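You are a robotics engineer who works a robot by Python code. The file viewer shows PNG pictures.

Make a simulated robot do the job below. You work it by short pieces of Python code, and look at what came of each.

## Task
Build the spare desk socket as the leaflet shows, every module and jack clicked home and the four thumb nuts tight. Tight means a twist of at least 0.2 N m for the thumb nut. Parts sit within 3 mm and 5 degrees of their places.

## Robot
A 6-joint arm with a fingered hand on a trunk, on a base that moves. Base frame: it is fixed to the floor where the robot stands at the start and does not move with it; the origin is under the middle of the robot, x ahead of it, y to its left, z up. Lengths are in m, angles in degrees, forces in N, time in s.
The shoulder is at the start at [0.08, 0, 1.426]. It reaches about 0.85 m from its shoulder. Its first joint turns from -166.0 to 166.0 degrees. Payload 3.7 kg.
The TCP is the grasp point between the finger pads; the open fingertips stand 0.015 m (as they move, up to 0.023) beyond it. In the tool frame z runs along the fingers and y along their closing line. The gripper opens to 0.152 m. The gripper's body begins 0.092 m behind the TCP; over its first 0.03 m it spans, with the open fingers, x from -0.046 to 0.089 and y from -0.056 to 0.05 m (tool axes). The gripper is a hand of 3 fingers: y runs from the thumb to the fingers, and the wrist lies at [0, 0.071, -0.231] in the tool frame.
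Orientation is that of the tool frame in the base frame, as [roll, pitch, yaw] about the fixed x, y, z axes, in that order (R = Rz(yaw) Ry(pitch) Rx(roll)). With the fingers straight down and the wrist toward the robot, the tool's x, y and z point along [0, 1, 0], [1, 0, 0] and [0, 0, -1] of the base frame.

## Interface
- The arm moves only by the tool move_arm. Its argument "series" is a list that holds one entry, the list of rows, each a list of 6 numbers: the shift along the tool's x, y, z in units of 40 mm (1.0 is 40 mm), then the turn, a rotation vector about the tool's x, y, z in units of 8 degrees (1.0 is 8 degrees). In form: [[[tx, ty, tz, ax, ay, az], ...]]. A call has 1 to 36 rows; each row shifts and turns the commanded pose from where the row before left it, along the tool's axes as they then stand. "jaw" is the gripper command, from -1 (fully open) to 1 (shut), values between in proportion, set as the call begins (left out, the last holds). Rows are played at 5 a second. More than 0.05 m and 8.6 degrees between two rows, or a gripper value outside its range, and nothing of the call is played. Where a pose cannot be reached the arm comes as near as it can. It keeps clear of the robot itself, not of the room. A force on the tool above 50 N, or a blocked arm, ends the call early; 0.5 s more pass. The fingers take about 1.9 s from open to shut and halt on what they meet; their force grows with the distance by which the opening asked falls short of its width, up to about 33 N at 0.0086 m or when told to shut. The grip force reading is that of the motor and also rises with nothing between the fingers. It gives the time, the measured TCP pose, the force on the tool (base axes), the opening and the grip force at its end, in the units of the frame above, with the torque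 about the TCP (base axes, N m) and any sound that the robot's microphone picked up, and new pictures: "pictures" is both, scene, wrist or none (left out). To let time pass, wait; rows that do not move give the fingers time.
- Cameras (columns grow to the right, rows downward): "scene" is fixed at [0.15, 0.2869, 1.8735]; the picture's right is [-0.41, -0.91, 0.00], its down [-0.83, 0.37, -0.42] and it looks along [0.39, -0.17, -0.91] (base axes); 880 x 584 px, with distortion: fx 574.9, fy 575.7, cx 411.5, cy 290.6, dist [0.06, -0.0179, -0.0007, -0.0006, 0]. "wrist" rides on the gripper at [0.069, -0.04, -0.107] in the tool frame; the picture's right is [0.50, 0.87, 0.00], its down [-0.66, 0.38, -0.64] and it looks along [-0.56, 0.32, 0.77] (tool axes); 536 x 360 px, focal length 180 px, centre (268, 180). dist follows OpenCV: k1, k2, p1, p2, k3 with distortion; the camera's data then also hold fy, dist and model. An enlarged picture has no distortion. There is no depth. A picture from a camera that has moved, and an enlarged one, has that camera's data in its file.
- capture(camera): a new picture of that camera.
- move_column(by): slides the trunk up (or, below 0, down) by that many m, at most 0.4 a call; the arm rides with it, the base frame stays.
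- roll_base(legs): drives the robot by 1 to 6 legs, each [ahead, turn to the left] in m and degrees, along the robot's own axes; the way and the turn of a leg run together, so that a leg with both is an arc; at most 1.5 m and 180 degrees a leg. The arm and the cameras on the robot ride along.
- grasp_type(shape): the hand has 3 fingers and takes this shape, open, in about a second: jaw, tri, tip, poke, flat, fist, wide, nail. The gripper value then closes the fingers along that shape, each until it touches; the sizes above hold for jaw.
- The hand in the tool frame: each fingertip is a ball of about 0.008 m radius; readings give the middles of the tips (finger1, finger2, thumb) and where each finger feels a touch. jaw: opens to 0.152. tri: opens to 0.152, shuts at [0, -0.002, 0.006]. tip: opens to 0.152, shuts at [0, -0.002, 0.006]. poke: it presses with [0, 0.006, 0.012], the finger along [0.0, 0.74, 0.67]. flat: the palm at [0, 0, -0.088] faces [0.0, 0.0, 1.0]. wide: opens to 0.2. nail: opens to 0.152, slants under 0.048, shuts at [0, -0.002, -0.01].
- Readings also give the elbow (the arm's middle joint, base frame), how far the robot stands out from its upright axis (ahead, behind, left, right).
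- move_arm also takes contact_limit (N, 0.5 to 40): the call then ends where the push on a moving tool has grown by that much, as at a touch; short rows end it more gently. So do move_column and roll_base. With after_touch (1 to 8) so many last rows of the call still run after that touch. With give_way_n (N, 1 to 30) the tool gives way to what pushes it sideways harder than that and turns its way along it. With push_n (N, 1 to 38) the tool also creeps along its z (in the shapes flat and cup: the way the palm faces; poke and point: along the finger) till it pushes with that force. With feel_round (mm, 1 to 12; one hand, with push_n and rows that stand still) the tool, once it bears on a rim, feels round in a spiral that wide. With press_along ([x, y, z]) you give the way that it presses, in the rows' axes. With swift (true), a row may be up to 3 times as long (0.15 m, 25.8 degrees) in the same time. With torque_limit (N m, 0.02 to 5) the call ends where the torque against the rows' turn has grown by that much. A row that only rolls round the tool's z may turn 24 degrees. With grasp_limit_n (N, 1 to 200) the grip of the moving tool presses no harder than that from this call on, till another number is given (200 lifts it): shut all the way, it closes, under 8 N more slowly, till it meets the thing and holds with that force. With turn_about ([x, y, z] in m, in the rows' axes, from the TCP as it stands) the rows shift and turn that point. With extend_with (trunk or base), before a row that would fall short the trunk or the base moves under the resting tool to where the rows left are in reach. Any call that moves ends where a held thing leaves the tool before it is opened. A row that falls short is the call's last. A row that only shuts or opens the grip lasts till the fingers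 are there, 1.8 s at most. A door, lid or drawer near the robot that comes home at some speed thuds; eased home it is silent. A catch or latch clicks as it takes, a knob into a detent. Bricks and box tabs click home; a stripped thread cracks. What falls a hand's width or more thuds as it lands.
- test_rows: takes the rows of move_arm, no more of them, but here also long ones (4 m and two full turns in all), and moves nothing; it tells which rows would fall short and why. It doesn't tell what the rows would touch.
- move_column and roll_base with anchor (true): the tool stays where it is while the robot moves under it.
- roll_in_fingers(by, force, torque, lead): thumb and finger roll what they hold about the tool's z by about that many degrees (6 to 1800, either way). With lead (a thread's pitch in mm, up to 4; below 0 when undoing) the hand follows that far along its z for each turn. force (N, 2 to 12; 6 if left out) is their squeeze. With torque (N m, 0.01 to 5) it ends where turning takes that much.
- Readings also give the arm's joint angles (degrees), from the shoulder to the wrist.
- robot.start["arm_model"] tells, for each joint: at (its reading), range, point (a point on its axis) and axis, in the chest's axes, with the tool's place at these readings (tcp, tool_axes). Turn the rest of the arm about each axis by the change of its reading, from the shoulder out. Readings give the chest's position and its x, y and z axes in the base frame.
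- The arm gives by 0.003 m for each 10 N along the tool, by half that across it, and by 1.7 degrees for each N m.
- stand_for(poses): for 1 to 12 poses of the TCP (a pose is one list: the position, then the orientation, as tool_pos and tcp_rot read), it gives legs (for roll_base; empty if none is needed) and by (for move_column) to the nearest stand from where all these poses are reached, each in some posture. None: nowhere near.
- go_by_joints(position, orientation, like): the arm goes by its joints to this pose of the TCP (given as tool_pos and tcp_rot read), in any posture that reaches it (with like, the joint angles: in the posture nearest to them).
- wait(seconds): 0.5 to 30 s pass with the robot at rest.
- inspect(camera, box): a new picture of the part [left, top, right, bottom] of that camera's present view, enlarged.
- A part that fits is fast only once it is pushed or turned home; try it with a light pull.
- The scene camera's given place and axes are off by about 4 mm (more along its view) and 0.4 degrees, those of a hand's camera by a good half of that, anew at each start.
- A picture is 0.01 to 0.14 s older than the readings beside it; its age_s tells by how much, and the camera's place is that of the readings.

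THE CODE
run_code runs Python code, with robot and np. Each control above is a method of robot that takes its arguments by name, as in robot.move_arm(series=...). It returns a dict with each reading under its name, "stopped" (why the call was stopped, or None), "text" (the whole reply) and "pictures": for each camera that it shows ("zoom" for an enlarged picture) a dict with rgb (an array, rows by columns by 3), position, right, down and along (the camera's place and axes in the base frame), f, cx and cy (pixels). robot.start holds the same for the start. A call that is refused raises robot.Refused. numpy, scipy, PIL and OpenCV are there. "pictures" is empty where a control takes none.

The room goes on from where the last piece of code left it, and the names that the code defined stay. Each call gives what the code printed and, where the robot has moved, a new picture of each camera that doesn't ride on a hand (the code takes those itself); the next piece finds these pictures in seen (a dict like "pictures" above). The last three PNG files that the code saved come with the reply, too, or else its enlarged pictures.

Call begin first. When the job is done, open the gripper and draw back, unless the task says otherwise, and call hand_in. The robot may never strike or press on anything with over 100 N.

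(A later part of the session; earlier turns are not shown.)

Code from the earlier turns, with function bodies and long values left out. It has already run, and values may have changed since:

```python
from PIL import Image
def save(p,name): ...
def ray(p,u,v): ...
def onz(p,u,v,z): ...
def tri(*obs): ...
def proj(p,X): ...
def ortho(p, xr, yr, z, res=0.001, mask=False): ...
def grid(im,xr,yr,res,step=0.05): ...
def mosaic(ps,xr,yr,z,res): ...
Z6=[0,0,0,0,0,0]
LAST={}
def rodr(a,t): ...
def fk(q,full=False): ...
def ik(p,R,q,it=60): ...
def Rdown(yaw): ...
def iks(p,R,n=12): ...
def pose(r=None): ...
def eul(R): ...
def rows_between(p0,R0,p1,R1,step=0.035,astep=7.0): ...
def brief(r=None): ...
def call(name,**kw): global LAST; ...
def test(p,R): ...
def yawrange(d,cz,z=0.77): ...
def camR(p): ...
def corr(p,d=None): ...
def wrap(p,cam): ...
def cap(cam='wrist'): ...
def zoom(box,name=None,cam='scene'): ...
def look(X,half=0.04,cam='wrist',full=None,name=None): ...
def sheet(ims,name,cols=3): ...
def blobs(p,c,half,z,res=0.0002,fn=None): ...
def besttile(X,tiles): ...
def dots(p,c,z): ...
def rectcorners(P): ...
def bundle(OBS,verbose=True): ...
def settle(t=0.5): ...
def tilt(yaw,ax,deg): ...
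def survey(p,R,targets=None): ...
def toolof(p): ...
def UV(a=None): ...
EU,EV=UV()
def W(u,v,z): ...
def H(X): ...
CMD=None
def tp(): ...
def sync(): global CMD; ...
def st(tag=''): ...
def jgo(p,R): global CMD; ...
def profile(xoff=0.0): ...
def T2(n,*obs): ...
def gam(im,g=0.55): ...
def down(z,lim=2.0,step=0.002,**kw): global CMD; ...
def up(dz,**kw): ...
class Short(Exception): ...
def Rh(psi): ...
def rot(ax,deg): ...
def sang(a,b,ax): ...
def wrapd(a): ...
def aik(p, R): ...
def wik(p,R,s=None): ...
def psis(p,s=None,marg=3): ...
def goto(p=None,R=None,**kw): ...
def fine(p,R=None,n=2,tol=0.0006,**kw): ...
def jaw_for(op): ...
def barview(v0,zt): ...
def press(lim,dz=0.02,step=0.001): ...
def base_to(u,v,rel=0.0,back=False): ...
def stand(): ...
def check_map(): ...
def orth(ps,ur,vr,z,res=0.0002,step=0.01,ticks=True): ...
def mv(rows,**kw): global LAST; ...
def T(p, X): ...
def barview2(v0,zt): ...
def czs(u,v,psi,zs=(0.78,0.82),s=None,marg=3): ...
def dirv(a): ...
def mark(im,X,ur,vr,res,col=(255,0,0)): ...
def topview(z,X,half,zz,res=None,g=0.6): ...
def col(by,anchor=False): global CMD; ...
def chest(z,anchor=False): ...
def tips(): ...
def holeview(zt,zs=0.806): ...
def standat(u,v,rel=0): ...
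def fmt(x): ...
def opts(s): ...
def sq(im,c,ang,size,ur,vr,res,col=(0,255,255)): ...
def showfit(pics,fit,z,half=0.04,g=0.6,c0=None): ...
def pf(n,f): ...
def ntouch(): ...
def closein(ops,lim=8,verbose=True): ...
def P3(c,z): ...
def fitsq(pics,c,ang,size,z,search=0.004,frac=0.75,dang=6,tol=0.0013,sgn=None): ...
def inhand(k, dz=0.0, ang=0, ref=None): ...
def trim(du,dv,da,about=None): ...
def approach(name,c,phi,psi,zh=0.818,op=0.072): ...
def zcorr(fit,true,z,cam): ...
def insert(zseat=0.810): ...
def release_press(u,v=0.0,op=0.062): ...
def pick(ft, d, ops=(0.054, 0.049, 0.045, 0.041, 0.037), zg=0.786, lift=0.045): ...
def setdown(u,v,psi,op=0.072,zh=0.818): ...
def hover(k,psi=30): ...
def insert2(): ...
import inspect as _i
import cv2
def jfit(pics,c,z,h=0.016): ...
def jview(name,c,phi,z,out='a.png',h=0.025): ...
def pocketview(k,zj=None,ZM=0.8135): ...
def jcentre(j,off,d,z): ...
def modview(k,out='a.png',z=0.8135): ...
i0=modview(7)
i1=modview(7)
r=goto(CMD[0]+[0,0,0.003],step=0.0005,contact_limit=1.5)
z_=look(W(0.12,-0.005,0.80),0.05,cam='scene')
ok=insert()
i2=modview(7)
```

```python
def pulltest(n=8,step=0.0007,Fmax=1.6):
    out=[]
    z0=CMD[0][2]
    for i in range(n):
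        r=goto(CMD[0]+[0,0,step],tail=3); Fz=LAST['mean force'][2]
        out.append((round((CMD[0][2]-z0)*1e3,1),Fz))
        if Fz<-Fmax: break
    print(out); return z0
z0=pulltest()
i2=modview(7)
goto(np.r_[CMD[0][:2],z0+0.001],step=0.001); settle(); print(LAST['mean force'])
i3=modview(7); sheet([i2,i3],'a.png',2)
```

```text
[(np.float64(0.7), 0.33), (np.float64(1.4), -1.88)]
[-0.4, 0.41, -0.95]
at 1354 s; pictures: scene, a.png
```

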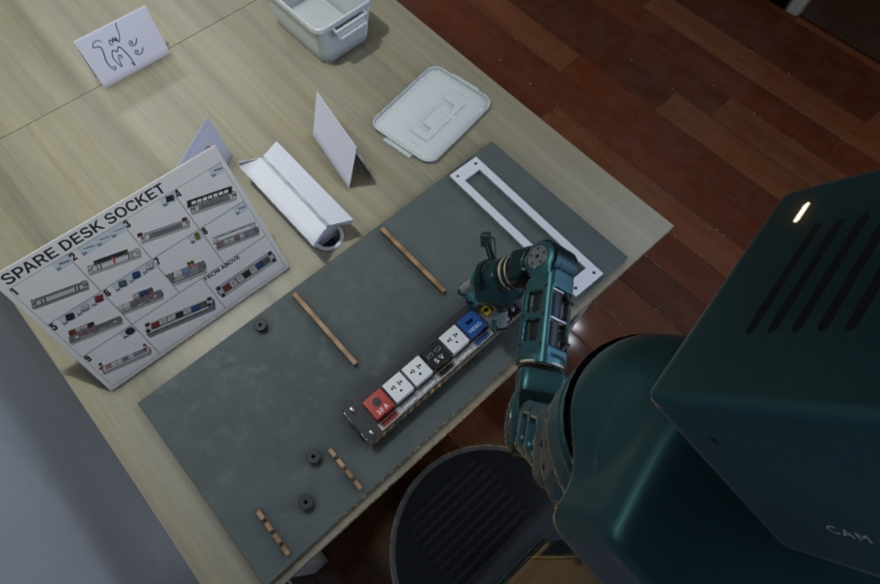

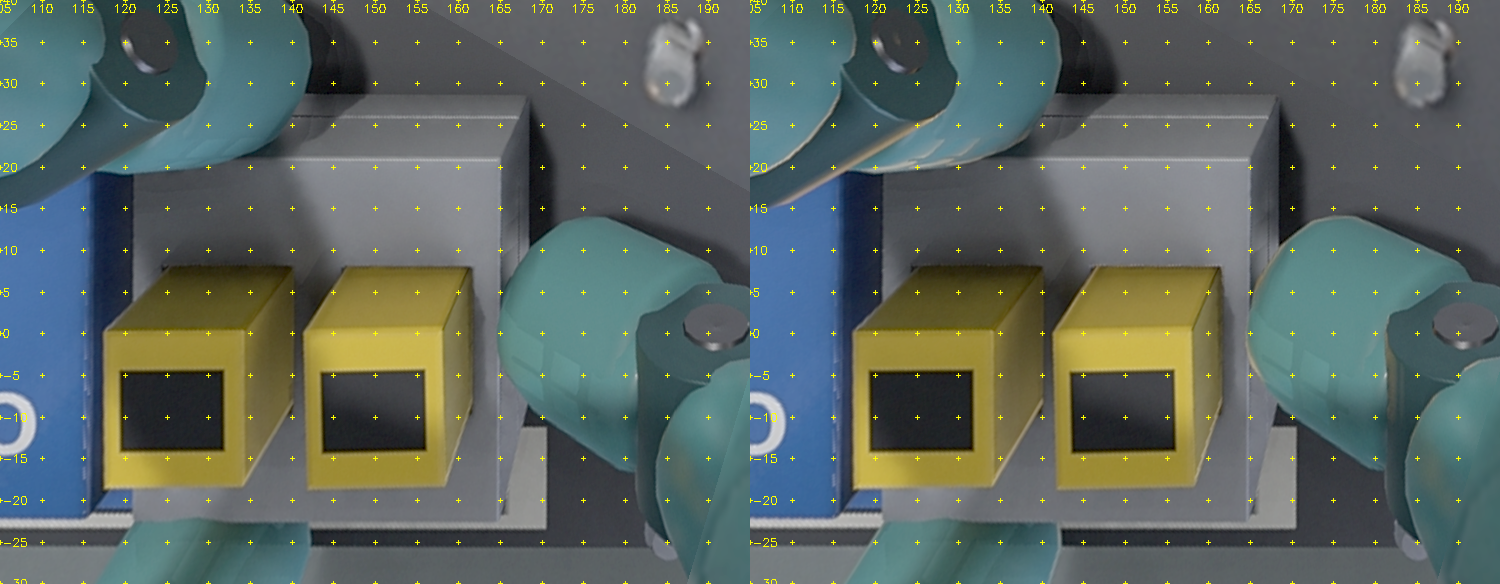

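```python
print([k for k in LAST.keys()])
goto(CMD[0]-[0,0,0.0005])
mv([Z6]*2,jaw=1,grasp_limit_n=2); mv([Z6]*3,jaw=jaw_for(0.062)); tips()
up(0.03,step=0.008); mv([Z6]*3,jaw=jaw_for(0.029))
goto(W(0.1595,-0.0003,0.845),Rh(30)); 
goto(np.r_[CMD[0][:2],0.838],step=0.004,contact_limit=1.5)
r=down(0.8265,1.0,0.0006); settle(); st(); tips()
up(0.0006)
closein((0.023,0.019,0.015,0.011),lim=5)
settle(); print(LAST['mean force']); i1=modview(7)
z0=pulltest(9,Fmax=1.3); tips()
i2=modview(7); sheet([i1,i2],'a.png',2)
```

```text
['stopped', 'text', 'clock', 'tool_pos', 'tcp_rot', 'ft_force', 'mean force', 'ft_torque', 'opening', 'grip_force', 'shape', 'fingertips', 'touch', 'joint angles', 'elbow', 'trunk travel left (down, up)', 'robot x, y, heading', 'stands out', 'chest position', 'chest axes', 'pictures']
  r [38.3 39.6 39.6] z [6.1 7.1 6.3] touch [0, 0, 0] open 0.0601 grip 0.1
stop: stopped in row 15: the force on the tool changed by as much as was asked; the commanded pose now lies on the row's line, as far along as the tool got
 H [162.3   0.6 829.1] cmd-meas [0.  0.1 0. ] rot [179.88   0.03 -42.89] F [-0.17, -0.32, 0.42] open 0.0299 grip 0.0 q [52.3, 11.1, 0.0, 86.2, 39.5, -90.9, 100.2]
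  r [23.  22.6 22.6] z [6.9 6.5 6.8] touch [0, 0, 0] open 0.0299 grip 0.0
0.023  r [20.4 19.8 19.6] z [6.2 6.7 6.2] touch [0, 0, 0] open 0.0233 grip 0.1
0.019  r [12.6 17.3 17.6] z [3.4 4.8 5.9] touch [0, 1, 1] open 0.0198 grip 4.5
0.015  r [12.  16.4 17.6] z [2.2 4.9 5.9] touch [0, 1, 1] open 0.0195 grip 5.1
0.011  r [12.  16.4 17.6] z [2.2 4.9 5.9] touch [0, 1, 1] open 0.0195 grip 4.7
  r [12.  16.4 17.6] z [2.2 4.9 5.9] touch [0, 1, 1] open 0.0195 grip 5.5
[-0.57, 1.14, -0.02]
[(np.float64(0.7), -0.3), (np.float64(1.4), -0.68), (np.float64(2.1), -1.29), (np.float64(2.8), -0.94), (np.float64(3.5), -0.8), (np.float64(4.2), -1.15), (np.float64(4.9), -1.2), (np.float64(5.6), 0.4), (np.float64(6.3), 2.23)]
  r [ 8.7 13.3 11.8] z [3.  6.7 4.7] touch [0, 1, 1] open 0.0126 grip 5.3
at 1384 s; pictures: scene, a.png
```

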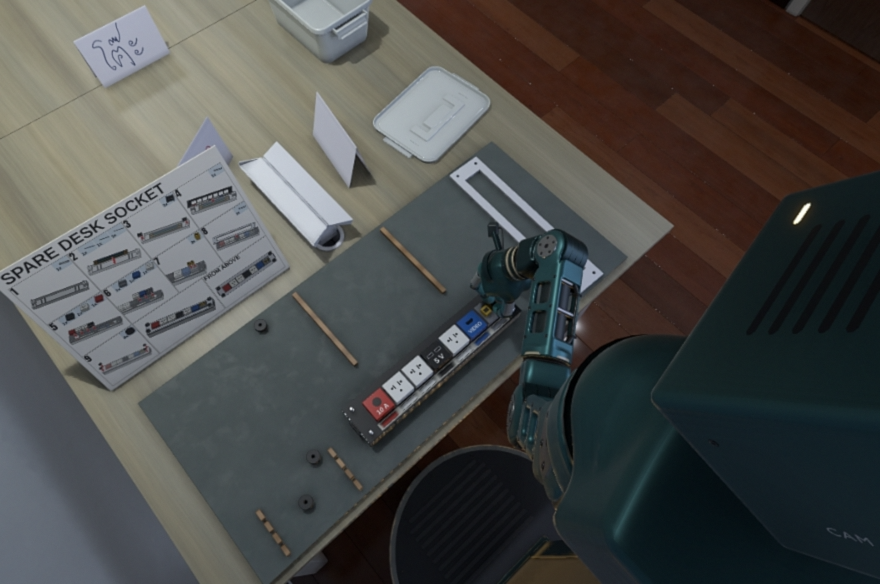

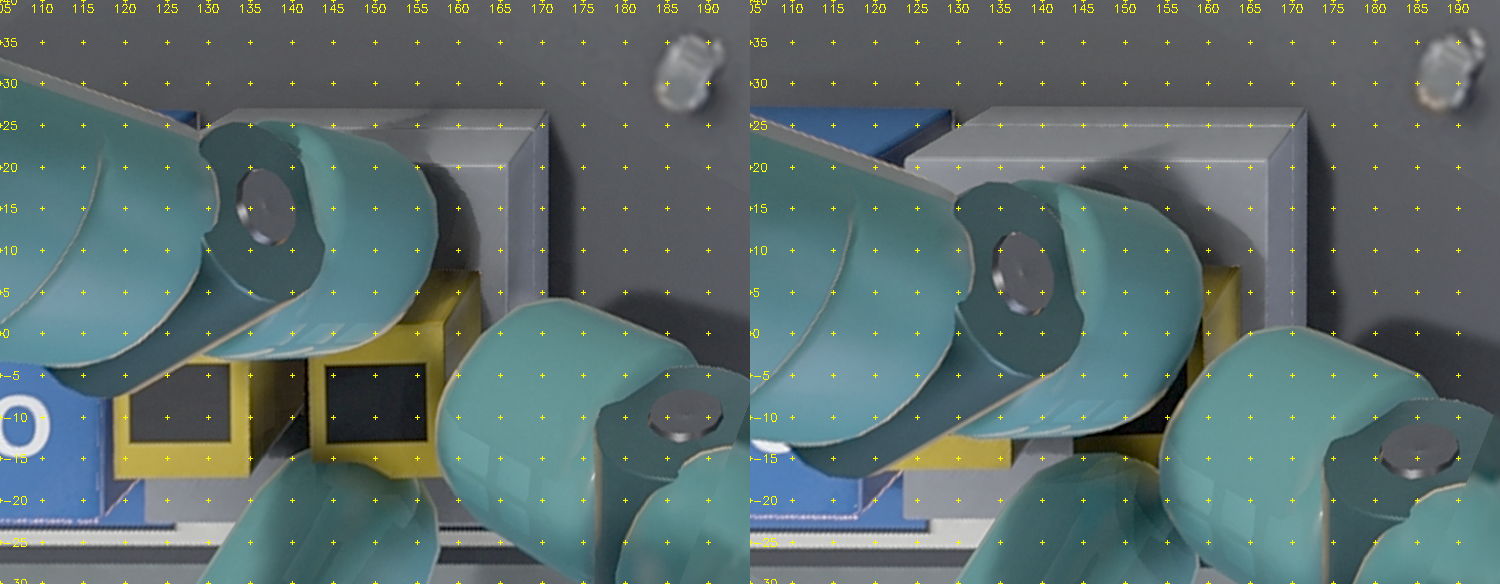

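```python
def call(name,**kw):
    global LAST
    r=getattr(robot,name)(**kw); LAST=r
    ex=[l for l in r['text'].split('\n') if l.startswith('heard')]
    if ex: print('   >>',name,ex)
    return r
def nullf(n=5,tol=0.3,k=0.25):
    for i in range(n):
        settle(1.0);F=np.array(LAST['mean force']);d=np.array([F@EU,F@EV]);print('force uv',d.round(2),F[2])
        if np.linalg.norm(d)<tol: break
        d=np.clip(d*k,-0.6,0.6);trim(d[0],d[1],0)
mv([Z6]*3,jaw=jaw_for(0.029)); sync()
goto(W(0.1575,-0.0003,0.838),Rh(30)); 
r=down(0.8265,1.0,0.0006); settle(); st(); tips()
up(0.0003)
closein((0.023,0.019,0.015,0.011),lim=5)
nullf(); i1=modview(7)
z0=CMD[0][2]
for i in range(6):
    r=goto(CMD[0]+[0,0,0.0007],tail=4); F=np.array(LAST['mean force']); print(i,(F@EU).round(2),(F@EV).round(2),F[2],LAST['opening'])
    if F[2]<-1.4: break
i2=modview(7); sheet([i1,i2],'a.png',2)
```

```text
stop: stopped in row 16: the force on the tool changed by as much as was asked; the commanded pose now lies on the row's line, as far along as the tool got
 H [159.8  -1.1 829.4] cmd-meas [-0.  0. -0.] rot [-179.42   -0.37  -42.5 ] F [-0.27, -0.26, 0.34] open 0.03 grip 0.2 q [52.6, 10.5, 0.0, 87.0, 40.2, -91.2, 99.6]
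  r [21.8 23.1 22.4] z [5.8 5.9 6.3] touch [0, 1, 0] open 0.03 grip 0.2
0.023  r [12.9 15.7 19.3] z [3.5 4.3 4.9] touch [0, 1, 1] open 0.0251 grip 4.5
0.019  r [12.6 16.2 18.1] z [3.9 4.5 5. ] touch [0, 1, 1] open 0.0225 grip 3.1
0.015  r [12.6 16.2 18.8] z [3.9 4.5 5. ] touch [0, 1, 1] open 0.0218 grip 3.1
0.011  r [12.6 16.2 18.8] z [3.9 4.5 5. ] touch [0, 1, 1] open 0.0218 grip 2.9
  r [12.6 16.2 18.8] z [3.9 4.5 5. ] touch [0, 1, 1] open 0.0218 grip 2.8
force uv [-0.41 -0.54] 0.82
force uv [-0.38 -0.35] 1.01
force uv [-0.32 -0.61] 0.49
force uv [ 0.11 -0.71] 0.56
force uv [-0.43 -0.38] 0.45
0 0.83 -1.04 0.29 0.022
1 0.87 0.43 -0.22 0.0196
2 0.63 0.19 -0.65 0.0189
3 0.06 -0.03 -0.97 0.0182
4 -0.25 0.3 -1.09 0.0165
5 -0.69 0.16 -0.19 0.0163
at 1412 s; pictures: scene, a.png
```

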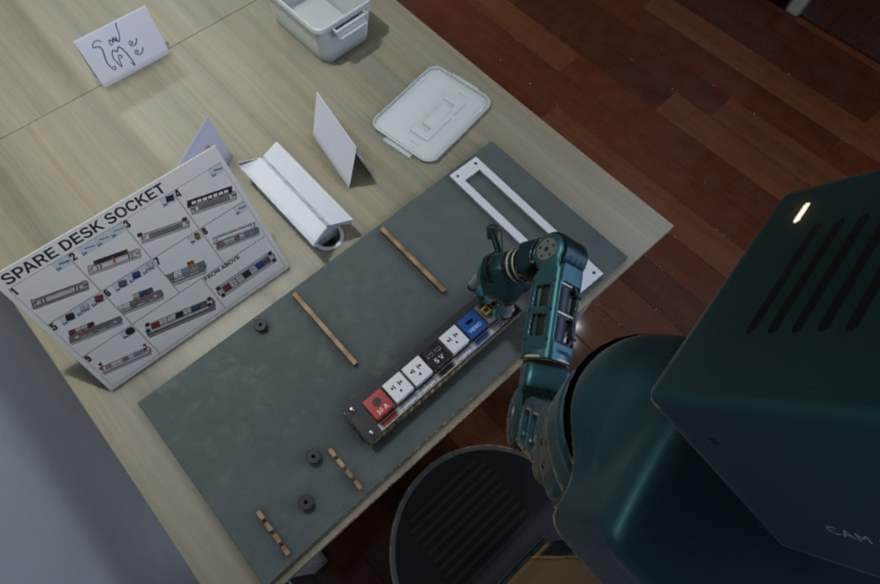

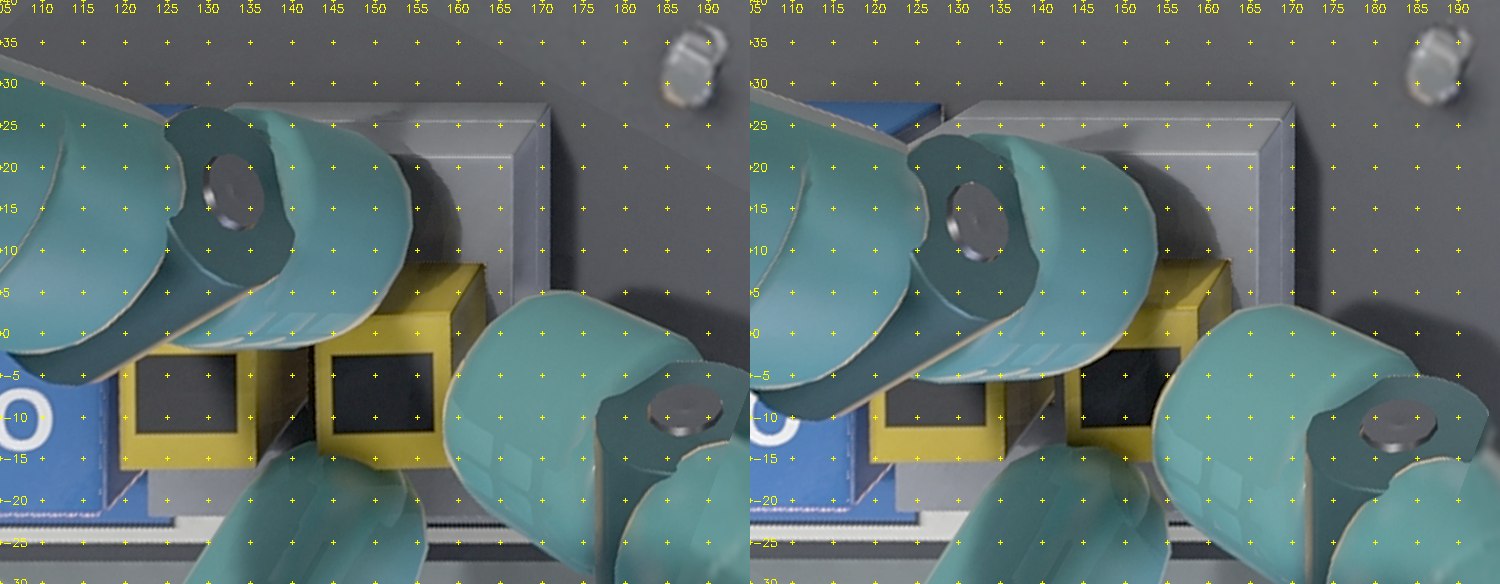

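```python
mv([Z6]*3,jaw=jaw_for(0.029)); sync(); up(0.02,step=0.006)
chest(1.46,True); settle(); sync()
print(psis(W(0.130,0,0.83)),psis(W(0.130,0,0.855)))
goto(W(0.1305,-0.0003,0.852),Rh(90),astep=5); settle(); p,R=st()
j,f,zz=jview('A',(0.1345,0),0,0.8245,'b.png',h=0.03)
```

```text
chest [0.075, 0.0762, 1.4592]
[[-180, -46], [-32, 178]] [[-168, -46], [-32, 90]]
 H [129.9   0.1 851.9] cmd-meas [ 0.6 -0.4  0.1] rot [179.78  -0.01  17.13] F [0.47, -0.24, 0.09] open 0.0301 grip 0.0 q [45.8, 20.1, 0.0, 62.6, 28.4, -111.2, 47.3]
A [135.48   0.25] -0.0 [11.1  8.7] tcp [129.9   0.1 851.9] cam [ 90.7  69.4 958.1]
at 1421 s; pictures: scene, b.png
```

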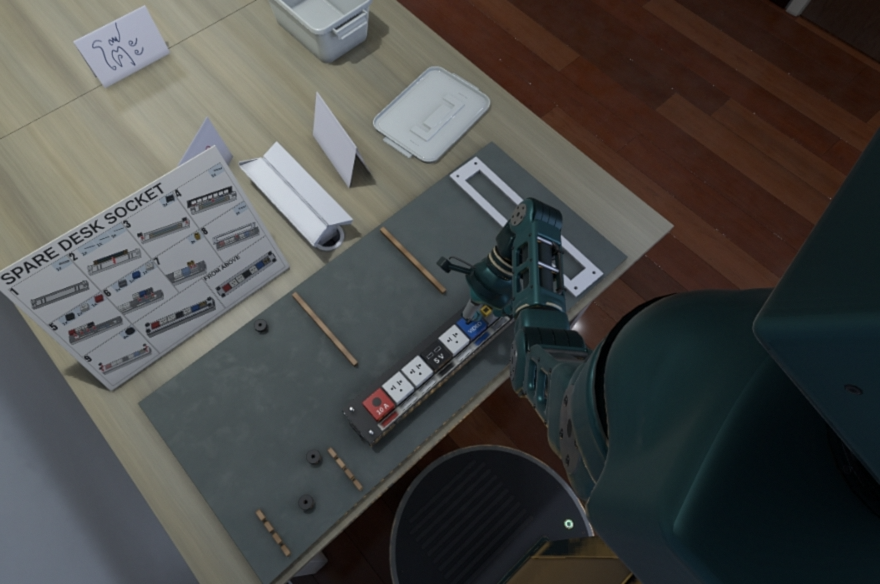

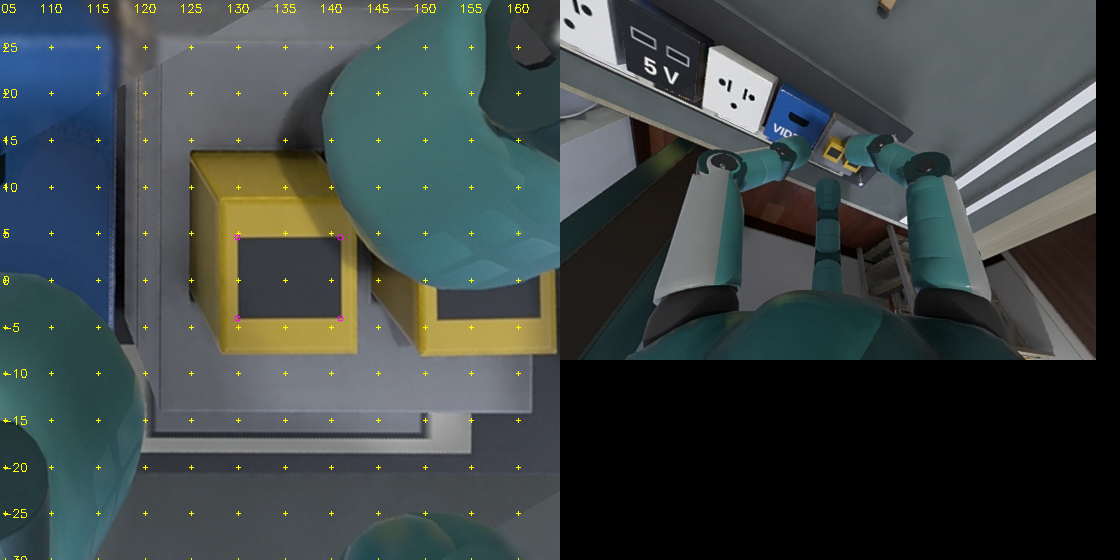

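```python
trim(1.4,0.1,0)
goto(np.r_[CMD[0][:2],0.838],step=0.004,contact_limit=1.5)
r=down(0.8265,1.0,0.0006); settle(); st(); tips()
up(0.0006)
closein((0.023,0.019,0.015),lim=5)
settle(); print(LAST['mean force']); i1=modview(7)
for i in range(5):
    r=goto(CMD[0]+[0,0,0.0007],tail=4); F=np.array(LAST['mean force']); print(i,(F@EU).round(2),(F@EV).round(2),F[2],LAST['opening'])
    if F[2]<-1.2: break
i2=modview(7); sheet([i1,i2],'a.png',2)
mv([Z6]*2,jaw=1,grasp_limit_n=2); mv([Z6]*3,jaw=jaw_for(0.029)); sync(); up(0.02,step=0.006)
```

```text
stop: stopped in row 17: the force on the tool changed by as much as was asked; the commanded pose now lies on the row's line, as far along as the tool got
 H [132.2  -2.1 828.9] cmd-meas [-0.  0. -0.] rot [179.78   0.09  17.17] F [0.48, 0.03, 0.4] open 0.0301 grip 0.0 q [46.1, 22.1, 0.0, 54.1, 27.2, -105.6, 43.9]
  r [22.7 21.7 22.8] z [5.4 6.2 6. ] touch [1, 0, 0] open 0.0301 grip 0.0
0.023  r [18.2 17.  15.7] z [4.6 3.8 4.6] touch [1, 1, 0] open 0.0252 grip 5.2
0.019  r [18.2 17.  15.7] z [4.6 3.8 4.6] touch [1, 1, 0] open 0.025 grip 5.3
0.015  r [18.2 16.6 15.7] z [4.6 4.7 4.6] touch [1, 1, 0] open 0.0247 grip 5.2
  r [17.4 16.6 15.7] z [4.8 4.7 4.6] touch [1, 1, 0] open 0.0244 grip 4.6
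[1.14, -0.89, 0.68]
0 0.18 1.04 -0.42 0.0245
1 0.06 0.57 -0.98 0.0244
2 0.21 0.58 -1.12 0.0244
3 0.51 0.43 0.03 0.0221
4 1.2 0.75 0.89 0.0224
at 1459 s; pictures: scene, a.png
```

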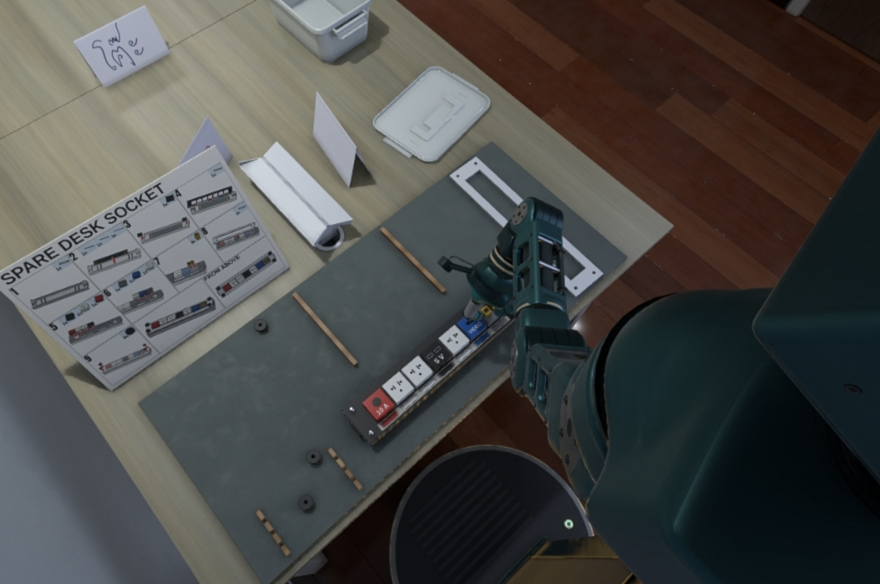

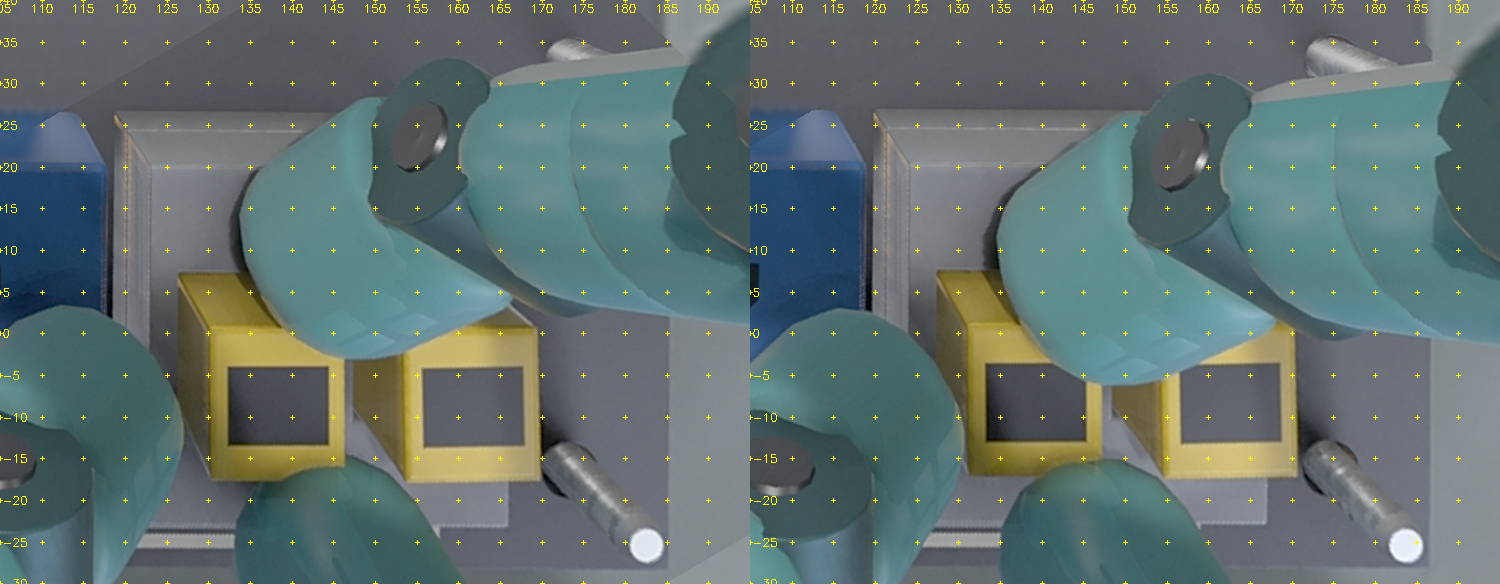

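```python
def modtest(k):
    uc=0.048*(k-4)+0.001
    goto(np.r_[CMD[0][:2],0.85],step=0.012,jaw=jaw_for(0.098))
    goto(W(uc,0.0215,0.85),Rh(60),astep=6)
    r=goto(W(uc,0.0215,0.8155),step=0.004,contact_limit=1.5); assert not r['stopped']
    closein((0.088,0.08,0.07,0.06,0.05,0.04),lim=5,verbose=False)
    settle(); out=[LAST['mean force']]; z0=CMD[0][2]
    for i in range(7):
        r=goto(CMD[0]+[0,0,0.0007],tail=3); F=np.array(LAST['mean force']); out.append((round(F@EV,1),F[2]))
        if F[2]<-1.4: break
    print(k,[tuple(float(y) for y in x) for x in out])
    goto(np.r_[CMD[0][:2],z0],step=0.001)
    mv([Z6]*2,jaw=1,grasp_limit_n=2); mv([Z6]*5,jaw=jaw_for(0.098)); tips()
chest(1.43,True) if False else None
goto(W(0.10,0.02,0.86),Rh(60),astep=6)
chest(1.42,True); settle(); sync()
modtest(6)
cap(); Image.fromarray(cap()['rgb']).save('a.png')
```

```text
chest [0.0746, 0.0759, 1.4208]
   >> heard: pop
  r [33.9 45.4 35.3] z [5.6 5.9 5. ] touch [0, 1, 0] open 0.0617 grip 5.0
6 [(-4.83, -1.39, 1.56), (-5.0, 1.92), (-4.6, 1.67), (-4.5, 1.62), (-4.7, 1.49), (-3.8, 1.81), (-3.8, 1.66), (-4.5, 1.8)]
  r [58.2 57.8 57.1] z [6.5 6.2 5.7] touch [0, 0, 0] open 0.0977 grip 0.1
at 1502 s; pictures: scene, a.png
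```

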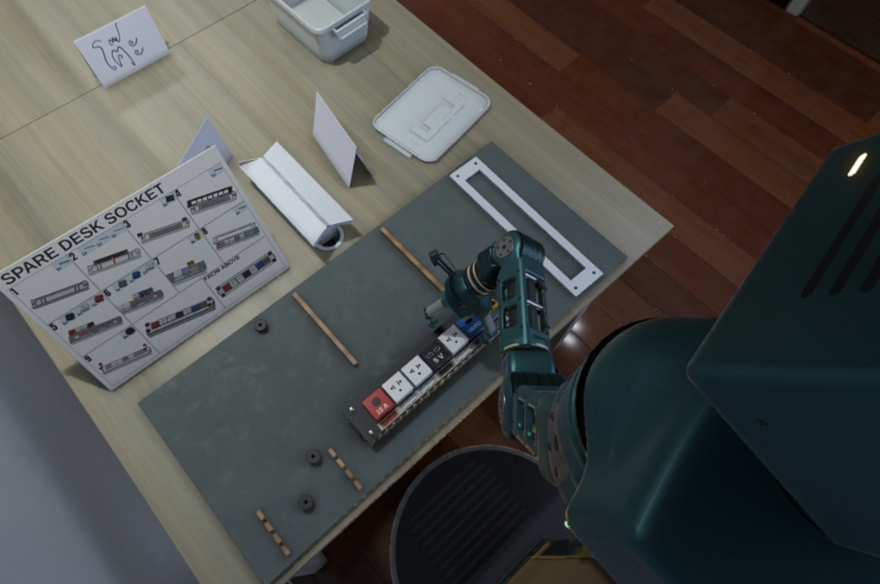

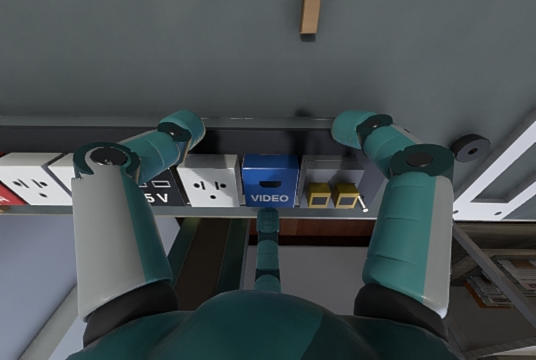

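```python
goto(np.r_[CMD[0][:2],0.855],step=0.008)
goto(W(0.097,0.0,0.855),Rh(45),astep=6); settle(); st()
i1=modview(6)
mv([Z6]*4,jaw=0.9,grasp_limit_n=4); goto(W(0.097,0,0.84))
r=down(0.822,6,0.0006); settle(); st(); print(LAST['mean force'])
up(0.025); mv([Z6]*3,jaw=jaw_for(0.07)); i2=modview(6); sheet([i1,i2],'a.png',2)
```

```text
H [ 96.7   1.5 853.2] cmd-meas [ 0.3 -1.5  1.8] rot [-179.76   -0.09  -27.66] F [-0.3, 0.07, -0.16] open 0.0979 grip 0.1 q [45.5, 5.9, 0.0, 92.1, 40.6, -96.8, 94.2]
   >> heard: snap
stop: stopped in row 22: the force on the tool changed by as much as was asked; the commanded pose now lies on the row's line, as far along as the tool got
 H [ 95.6   1.9 829.3] cmd-meas [-0. -0.  0.] rot [-179.83    0.06  -27.63] F [0.23, -0.03, 1.06] open 0.0075 grip 0.1 q [45.5, 5.9, 0.0, 86.5, 40.3, -92.5, 90.5]
[0.23, -0.03, 1.06]
at 1517 s; pictures: scene, a.png
```

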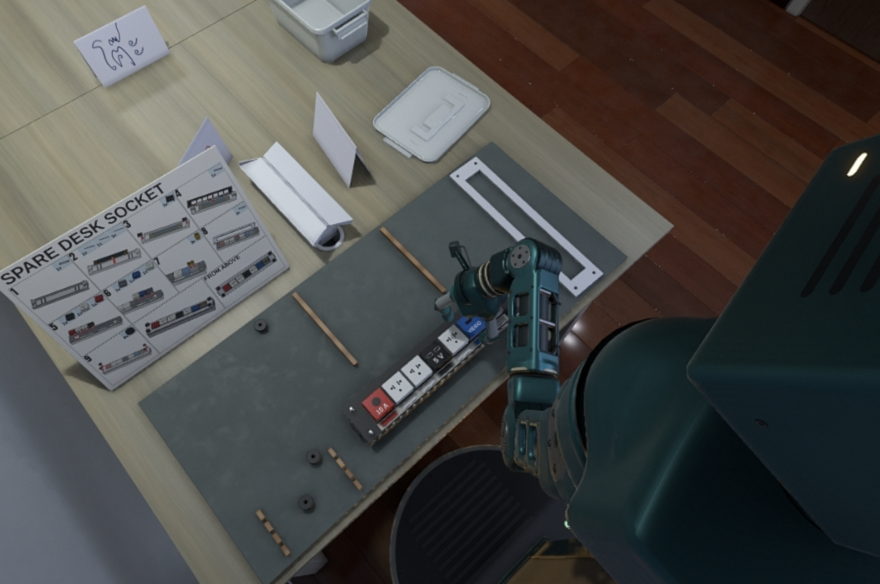

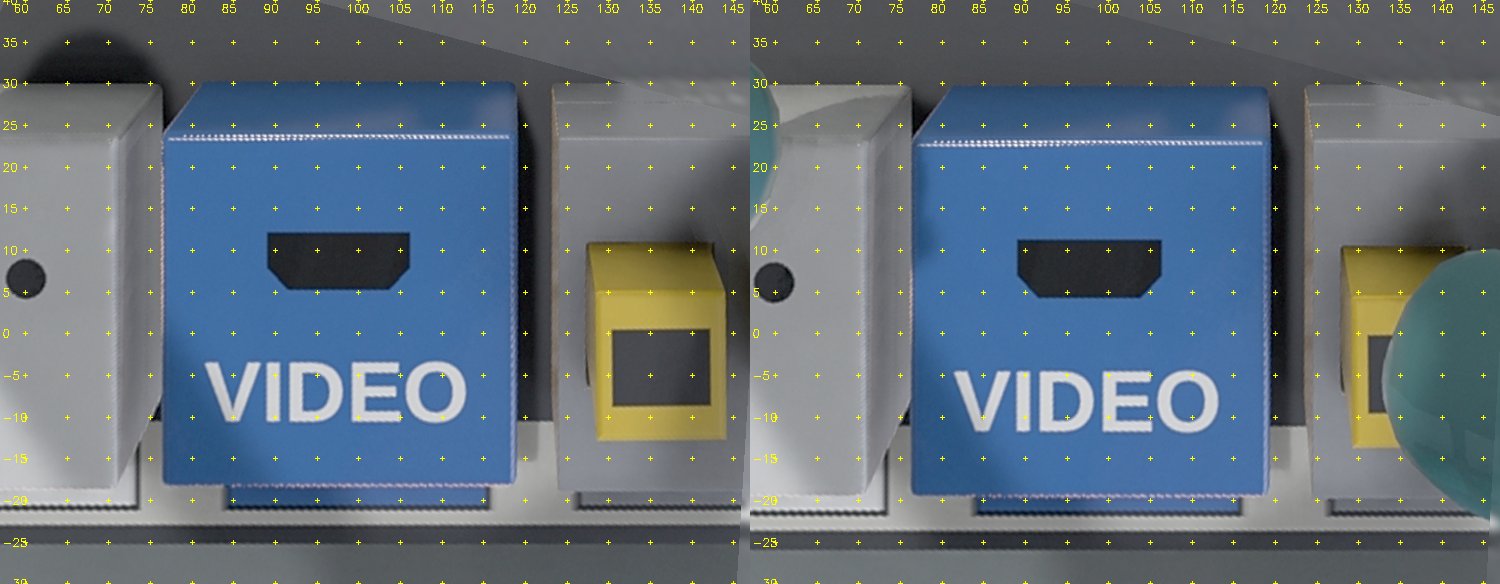

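```python
mv([Z6]*4,jaw=0.95,grasp_limit_n=4)
for k in (5,4,3,2,1):
    uc=0.048*(k-4)+0.0005
    goto(W(uc,0,0.843),Rh(50),step=0.015)
    goto(W(uc,0,0.836),step=0.004)
    r=down(0.823,6,0.0006); print(k,(H(CMD[0])*1e3).round(1))
    goto(np.r_[CMD[0][:2],0.843],step=0.006)
up(0.05,step=0.015)
```

```text
stop: stopped in row 17: the force on the tool changed by as much as was asked; the commanded pose now lies on the row's line, as far along as the tool got
5 [ 48.2  -1.6 829.1]
stop: stopped in row 16: the force on the tool changed by as much as was asked; the commanded pose now lies on the row's line, as far along as the tool got
4 [  0.4   0.3 830.1]
stop: stopped in row 16: the force on the tool changed by as much as was asked; the commanded pose now lies on the row's line, as far along as the tool got
3 [-47.5  -1.1 828.9]
stop: stopped in row 18: the force on the tool changed by as much as was asked; the commanded pose now lies on the row's line, as far along as the tool got
2 [-96.7   1.7 828.9]
stop: stopped in row 18: the force on the tool changed by as much as was asked; the commanded pose now lies on the row's line, as far along as the tool got
1 [-141.7    0.   829.3]
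at 1558 s; pictures: scene
```

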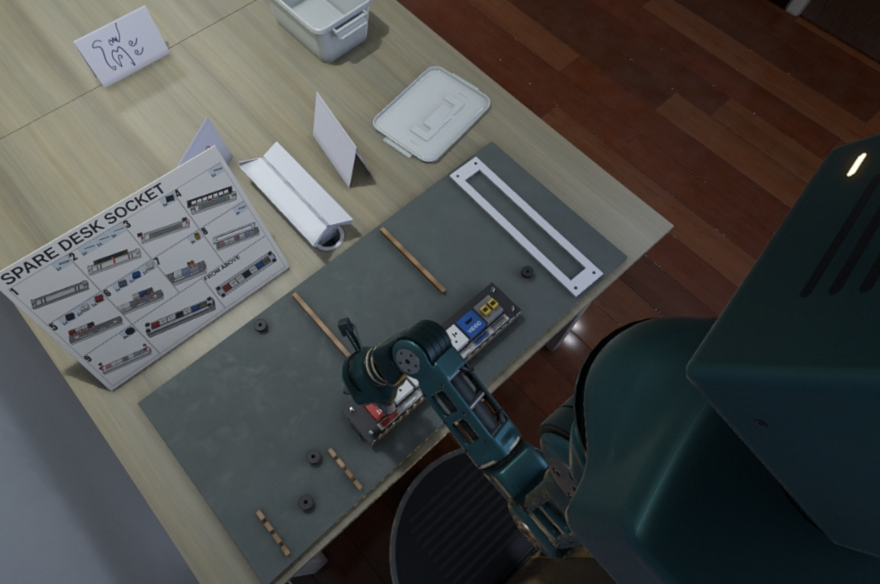

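```python
goto(W(-0.03,0.08,0.97),Rh(45),step=0.025)
ims=[]
for v in (0.275,0.105,-0.065):
    uc=0.366+ (v-0.105)*0.035
    z_=look(W(uc,v,0.767),0.06,cam='scene')
    ims.append(gam(orth([z_],(uc-0.06,uc+0.06),(v-0.05,v+0.05),0.767,0.00022),0.9))
sheet(ims,'a.png',3)
r=call('grasp_type',shape='nail'); 
for op in (0.06,0.045,0.035,0.028,0.02,0.012):
    mv([Z6]*4,jaw=jaw_for(op),grasp_limit_n=8); print(op,LAST['opening'],np.round(np.array(LAST['fingertips'])*1e3,1).tolist() if not isinstance(LAST['fingertips'],dict) else LAST['fingertips']); tips()
    if op==0.028: fn=cap()
Image.fromarray(cv2.resize(fn['rgb'],None,fx=2,fy=2)).save('b.png')
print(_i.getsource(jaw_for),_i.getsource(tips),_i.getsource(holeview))
```

```text
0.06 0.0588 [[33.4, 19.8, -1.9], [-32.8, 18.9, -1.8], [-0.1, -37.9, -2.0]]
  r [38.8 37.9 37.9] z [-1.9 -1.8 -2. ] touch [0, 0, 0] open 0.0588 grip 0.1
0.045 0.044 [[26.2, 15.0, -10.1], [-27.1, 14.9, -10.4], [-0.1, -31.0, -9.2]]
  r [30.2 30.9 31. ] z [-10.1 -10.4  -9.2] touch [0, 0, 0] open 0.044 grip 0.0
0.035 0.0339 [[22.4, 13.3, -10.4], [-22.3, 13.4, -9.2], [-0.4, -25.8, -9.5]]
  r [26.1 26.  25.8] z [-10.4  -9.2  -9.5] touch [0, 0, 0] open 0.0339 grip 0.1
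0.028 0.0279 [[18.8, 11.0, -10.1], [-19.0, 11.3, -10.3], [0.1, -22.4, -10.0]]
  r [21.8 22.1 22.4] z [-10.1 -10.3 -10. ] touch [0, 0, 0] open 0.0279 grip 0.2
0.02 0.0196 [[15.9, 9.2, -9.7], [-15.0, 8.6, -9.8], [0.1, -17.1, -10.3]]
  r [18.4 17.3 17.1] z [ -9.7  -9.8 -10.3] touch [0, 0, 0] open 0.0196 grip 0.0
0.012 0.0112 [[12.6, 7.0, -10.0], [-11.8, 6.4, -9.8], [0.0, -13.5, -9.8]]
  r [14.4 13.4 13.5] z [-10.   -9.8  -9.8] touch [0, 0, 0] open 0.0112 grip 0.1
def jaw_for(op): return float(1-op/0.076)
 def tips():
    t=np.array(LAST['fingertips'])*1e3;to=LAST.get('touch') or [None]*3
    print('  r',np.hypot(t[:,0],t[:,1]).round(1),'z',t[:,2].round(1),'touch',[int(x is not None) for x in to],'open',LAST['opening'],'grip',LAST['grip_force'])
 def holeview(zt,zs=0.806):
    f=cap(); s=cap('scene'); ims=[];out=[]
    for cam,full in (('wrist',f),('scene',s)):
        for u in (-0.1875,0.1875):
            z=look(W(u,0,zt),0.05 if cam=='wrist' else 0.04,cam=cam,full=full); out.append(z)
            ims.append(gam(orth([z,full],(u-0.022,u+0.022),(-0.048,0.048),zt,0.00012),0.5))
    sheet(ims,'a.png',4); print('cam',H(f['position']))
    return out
at 1572 s; pictures: scene, a.png, b.png
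```

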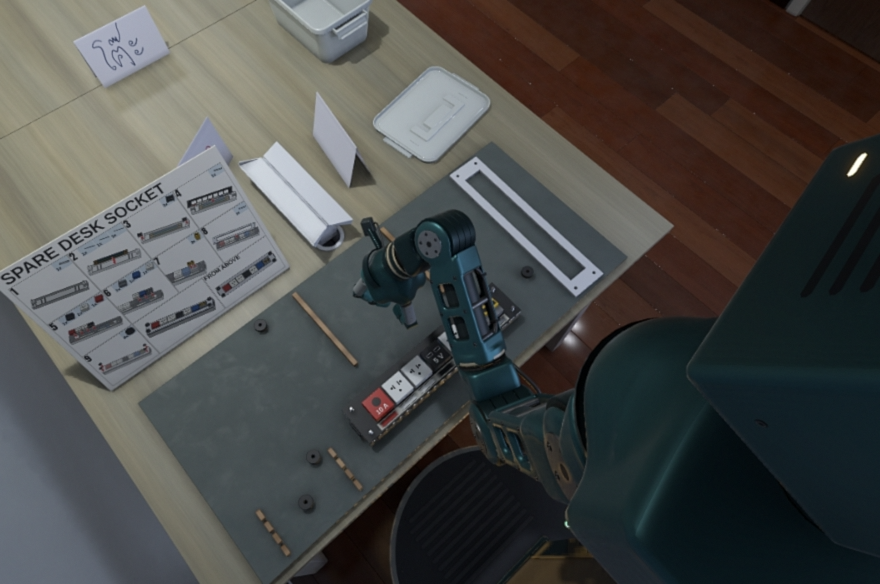

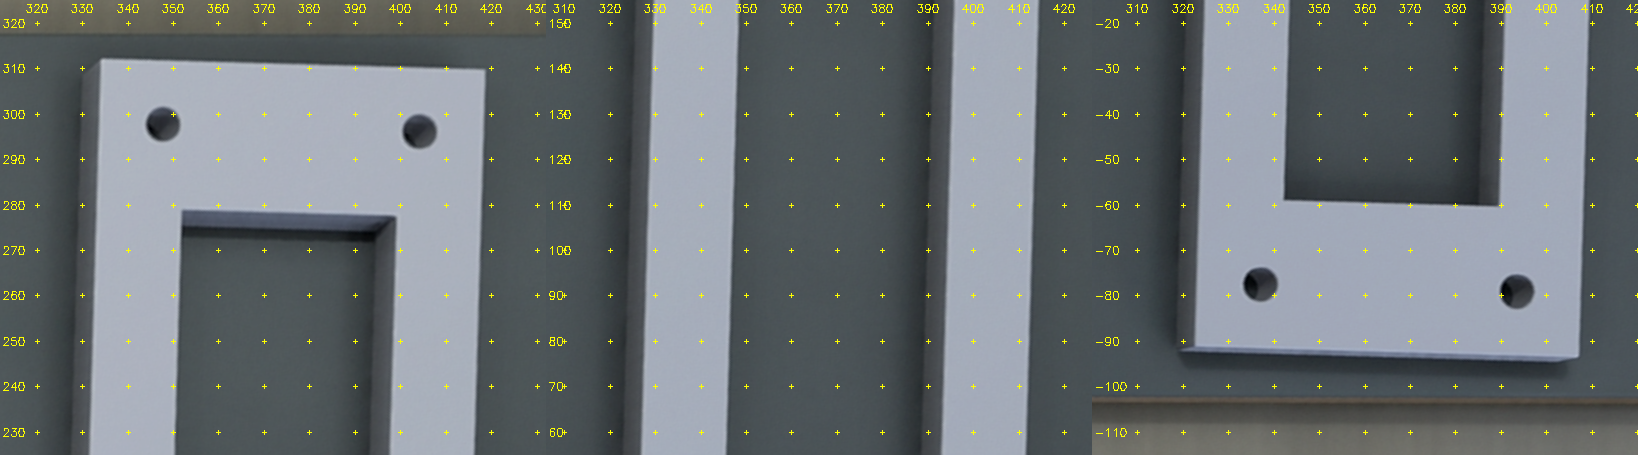

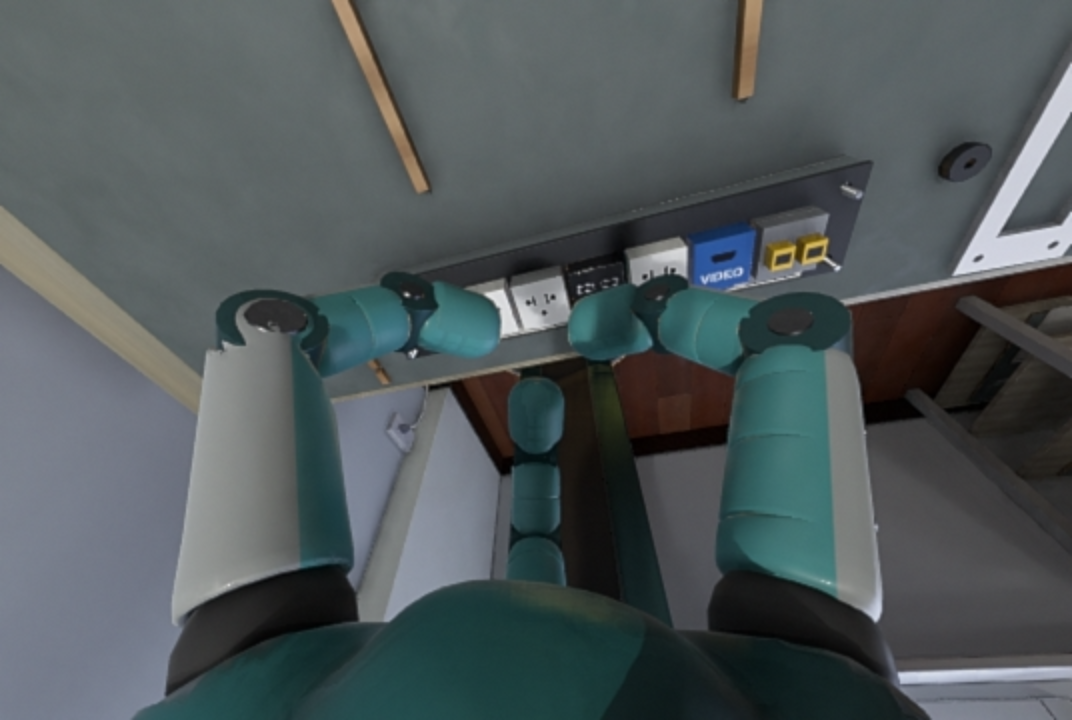

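```python
poses=[(0.397,0.109,28.4,(0.757,0.81)),(0.25,0.19,70,(0.80,0.81)),(0.1,0.19,110,(0.80,0.81)),(0,0.186,120,(0.765,0.81)),(0,0.177,60,(0.78,0.85)),(0,0.02,60,(0.80,0.86))]
for su,sv in [(0.05,-0.31),(0.10,-0.31),(0.16,-0.31),(0.2,-0.31)]:
    s_=standat(su,sv); print(su,sv,[czs(u,v,psi,zs,s_) and tuple(float(x) for x in czs(u,v,psi,zs,s_)) for u,v,psi,zs in poses])
```

```text
0.05 -0.31 [(1.17, 1.37), (1.265, 1.405), (1.355, 1.425), (1.35, 1.4), (1.205, 1.475), (1.265, 1.475)]
0.1 -0.31 [(1.185, 1.41), (1.26, 1.435), (1.345, 1.435), (1.33, 1.395), (1.185, 1.475), (1.245, 1.475)]
0.16 -0.31 [(1.19, 1.45), (1.245, 1.46), (1.32, 1.44), (1.295, 1.385), (1.16, 1.475), (1.225, 1.475)]
0.2 -0.31 [(1.19, 1.475), (1.23, 1.475), (1.295, 1.44), (1.265, 1.375), (1.14, 1.465), (1.215, 1.475)]
at 1572 s; pictures: none, as the robot has not moved
```

```python
mv([Z6]*3,jaw=jaw_for(0.044))
goto(W(-0.06,0.04,0.99),Rh(45),step=0.02)
base_to(0.16,-0.31); st(); print(stand())
```

```text
[[0, -78.6826983436045], [0.2613382285674027, 0], [0, 79.41269834360452]]
None [0.2028, -0.1548, 17.8] [ 0.16125727 -0.30762824  0.        ]
 H [187.4  91.3 989.6] cmd-meas [0. 0. 0.] rot [-179.9     0.3   -26.23] F [-0.09, -0.2, 0.58] open 0.0464 grip 0.1 q [17.0, 4.1, 0.0, 125.1, 36.6, -104.9, 134.5]
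(0.1998, -0.1533, np.float64(17.800770964168617), 1.4196)
at 1583 s; pictures: scene
```

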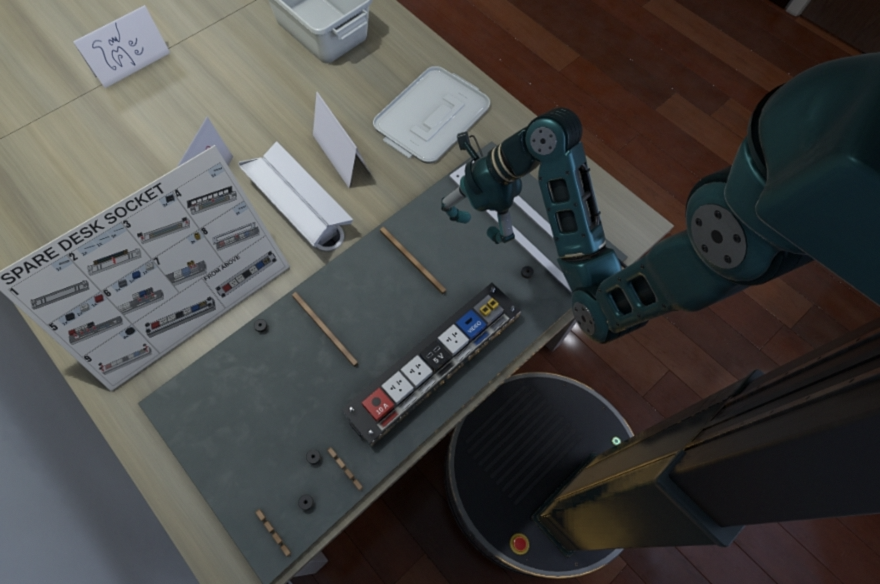

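```python
chest(1.36); settle(); sync(); st()
goto(W(0.397,0.1085,0.87),Rh(28.4),step=0.02,jaw=jaw_for(0.044))
goto(W(0.397,0.1085,0.785),step=0.008,contact_limit=2); settle(); p,R=st(); tips()
f=cap(); z_=look(W(0.39,0.109,0.7675),0.055,full=f)
im=gam(orth([z_,f],(0.32,0.44),(0.06,0.16),0.7675,0.00018),0.9)
sheet([im,cv2.resize(f['rgb'],None,fx=1.5,fy=1.5)],'a.png',2); print(H(f['position']))
```

```text
chest [0.1987, -0.1531, 1.3612]
 H [188.   91.5 929.7] cmd-meas [0. 0. 0.] rot [-179.88    0.22  -26.21] F [-0.12, 0.07, -0.13] open 0.0464 grip 0.0 q [17.0, 3.9, 0.0, 125.0, 36.5, -104.7, 134.4]
 H [397.6 108.1 785.4] cmd-meas [-0.6  0.4 -0.4] rot [179.87   0.06 -44.2 ] F [0.24, -0.15, -0.09] open 0.0464 grip 0.0 q [45.0, 15.5, 0.0, 76.5, 38.5, -80.8, 104.4]
  r [29.6 29.5 30.3] z [-10.2 -10.4  -9.8] touch [0, 0, 0] open 0.0464 grip 0.0
[0.43975565 0.17560314 0.89154502]
at 1592 s; pictures: scene, a.png
```

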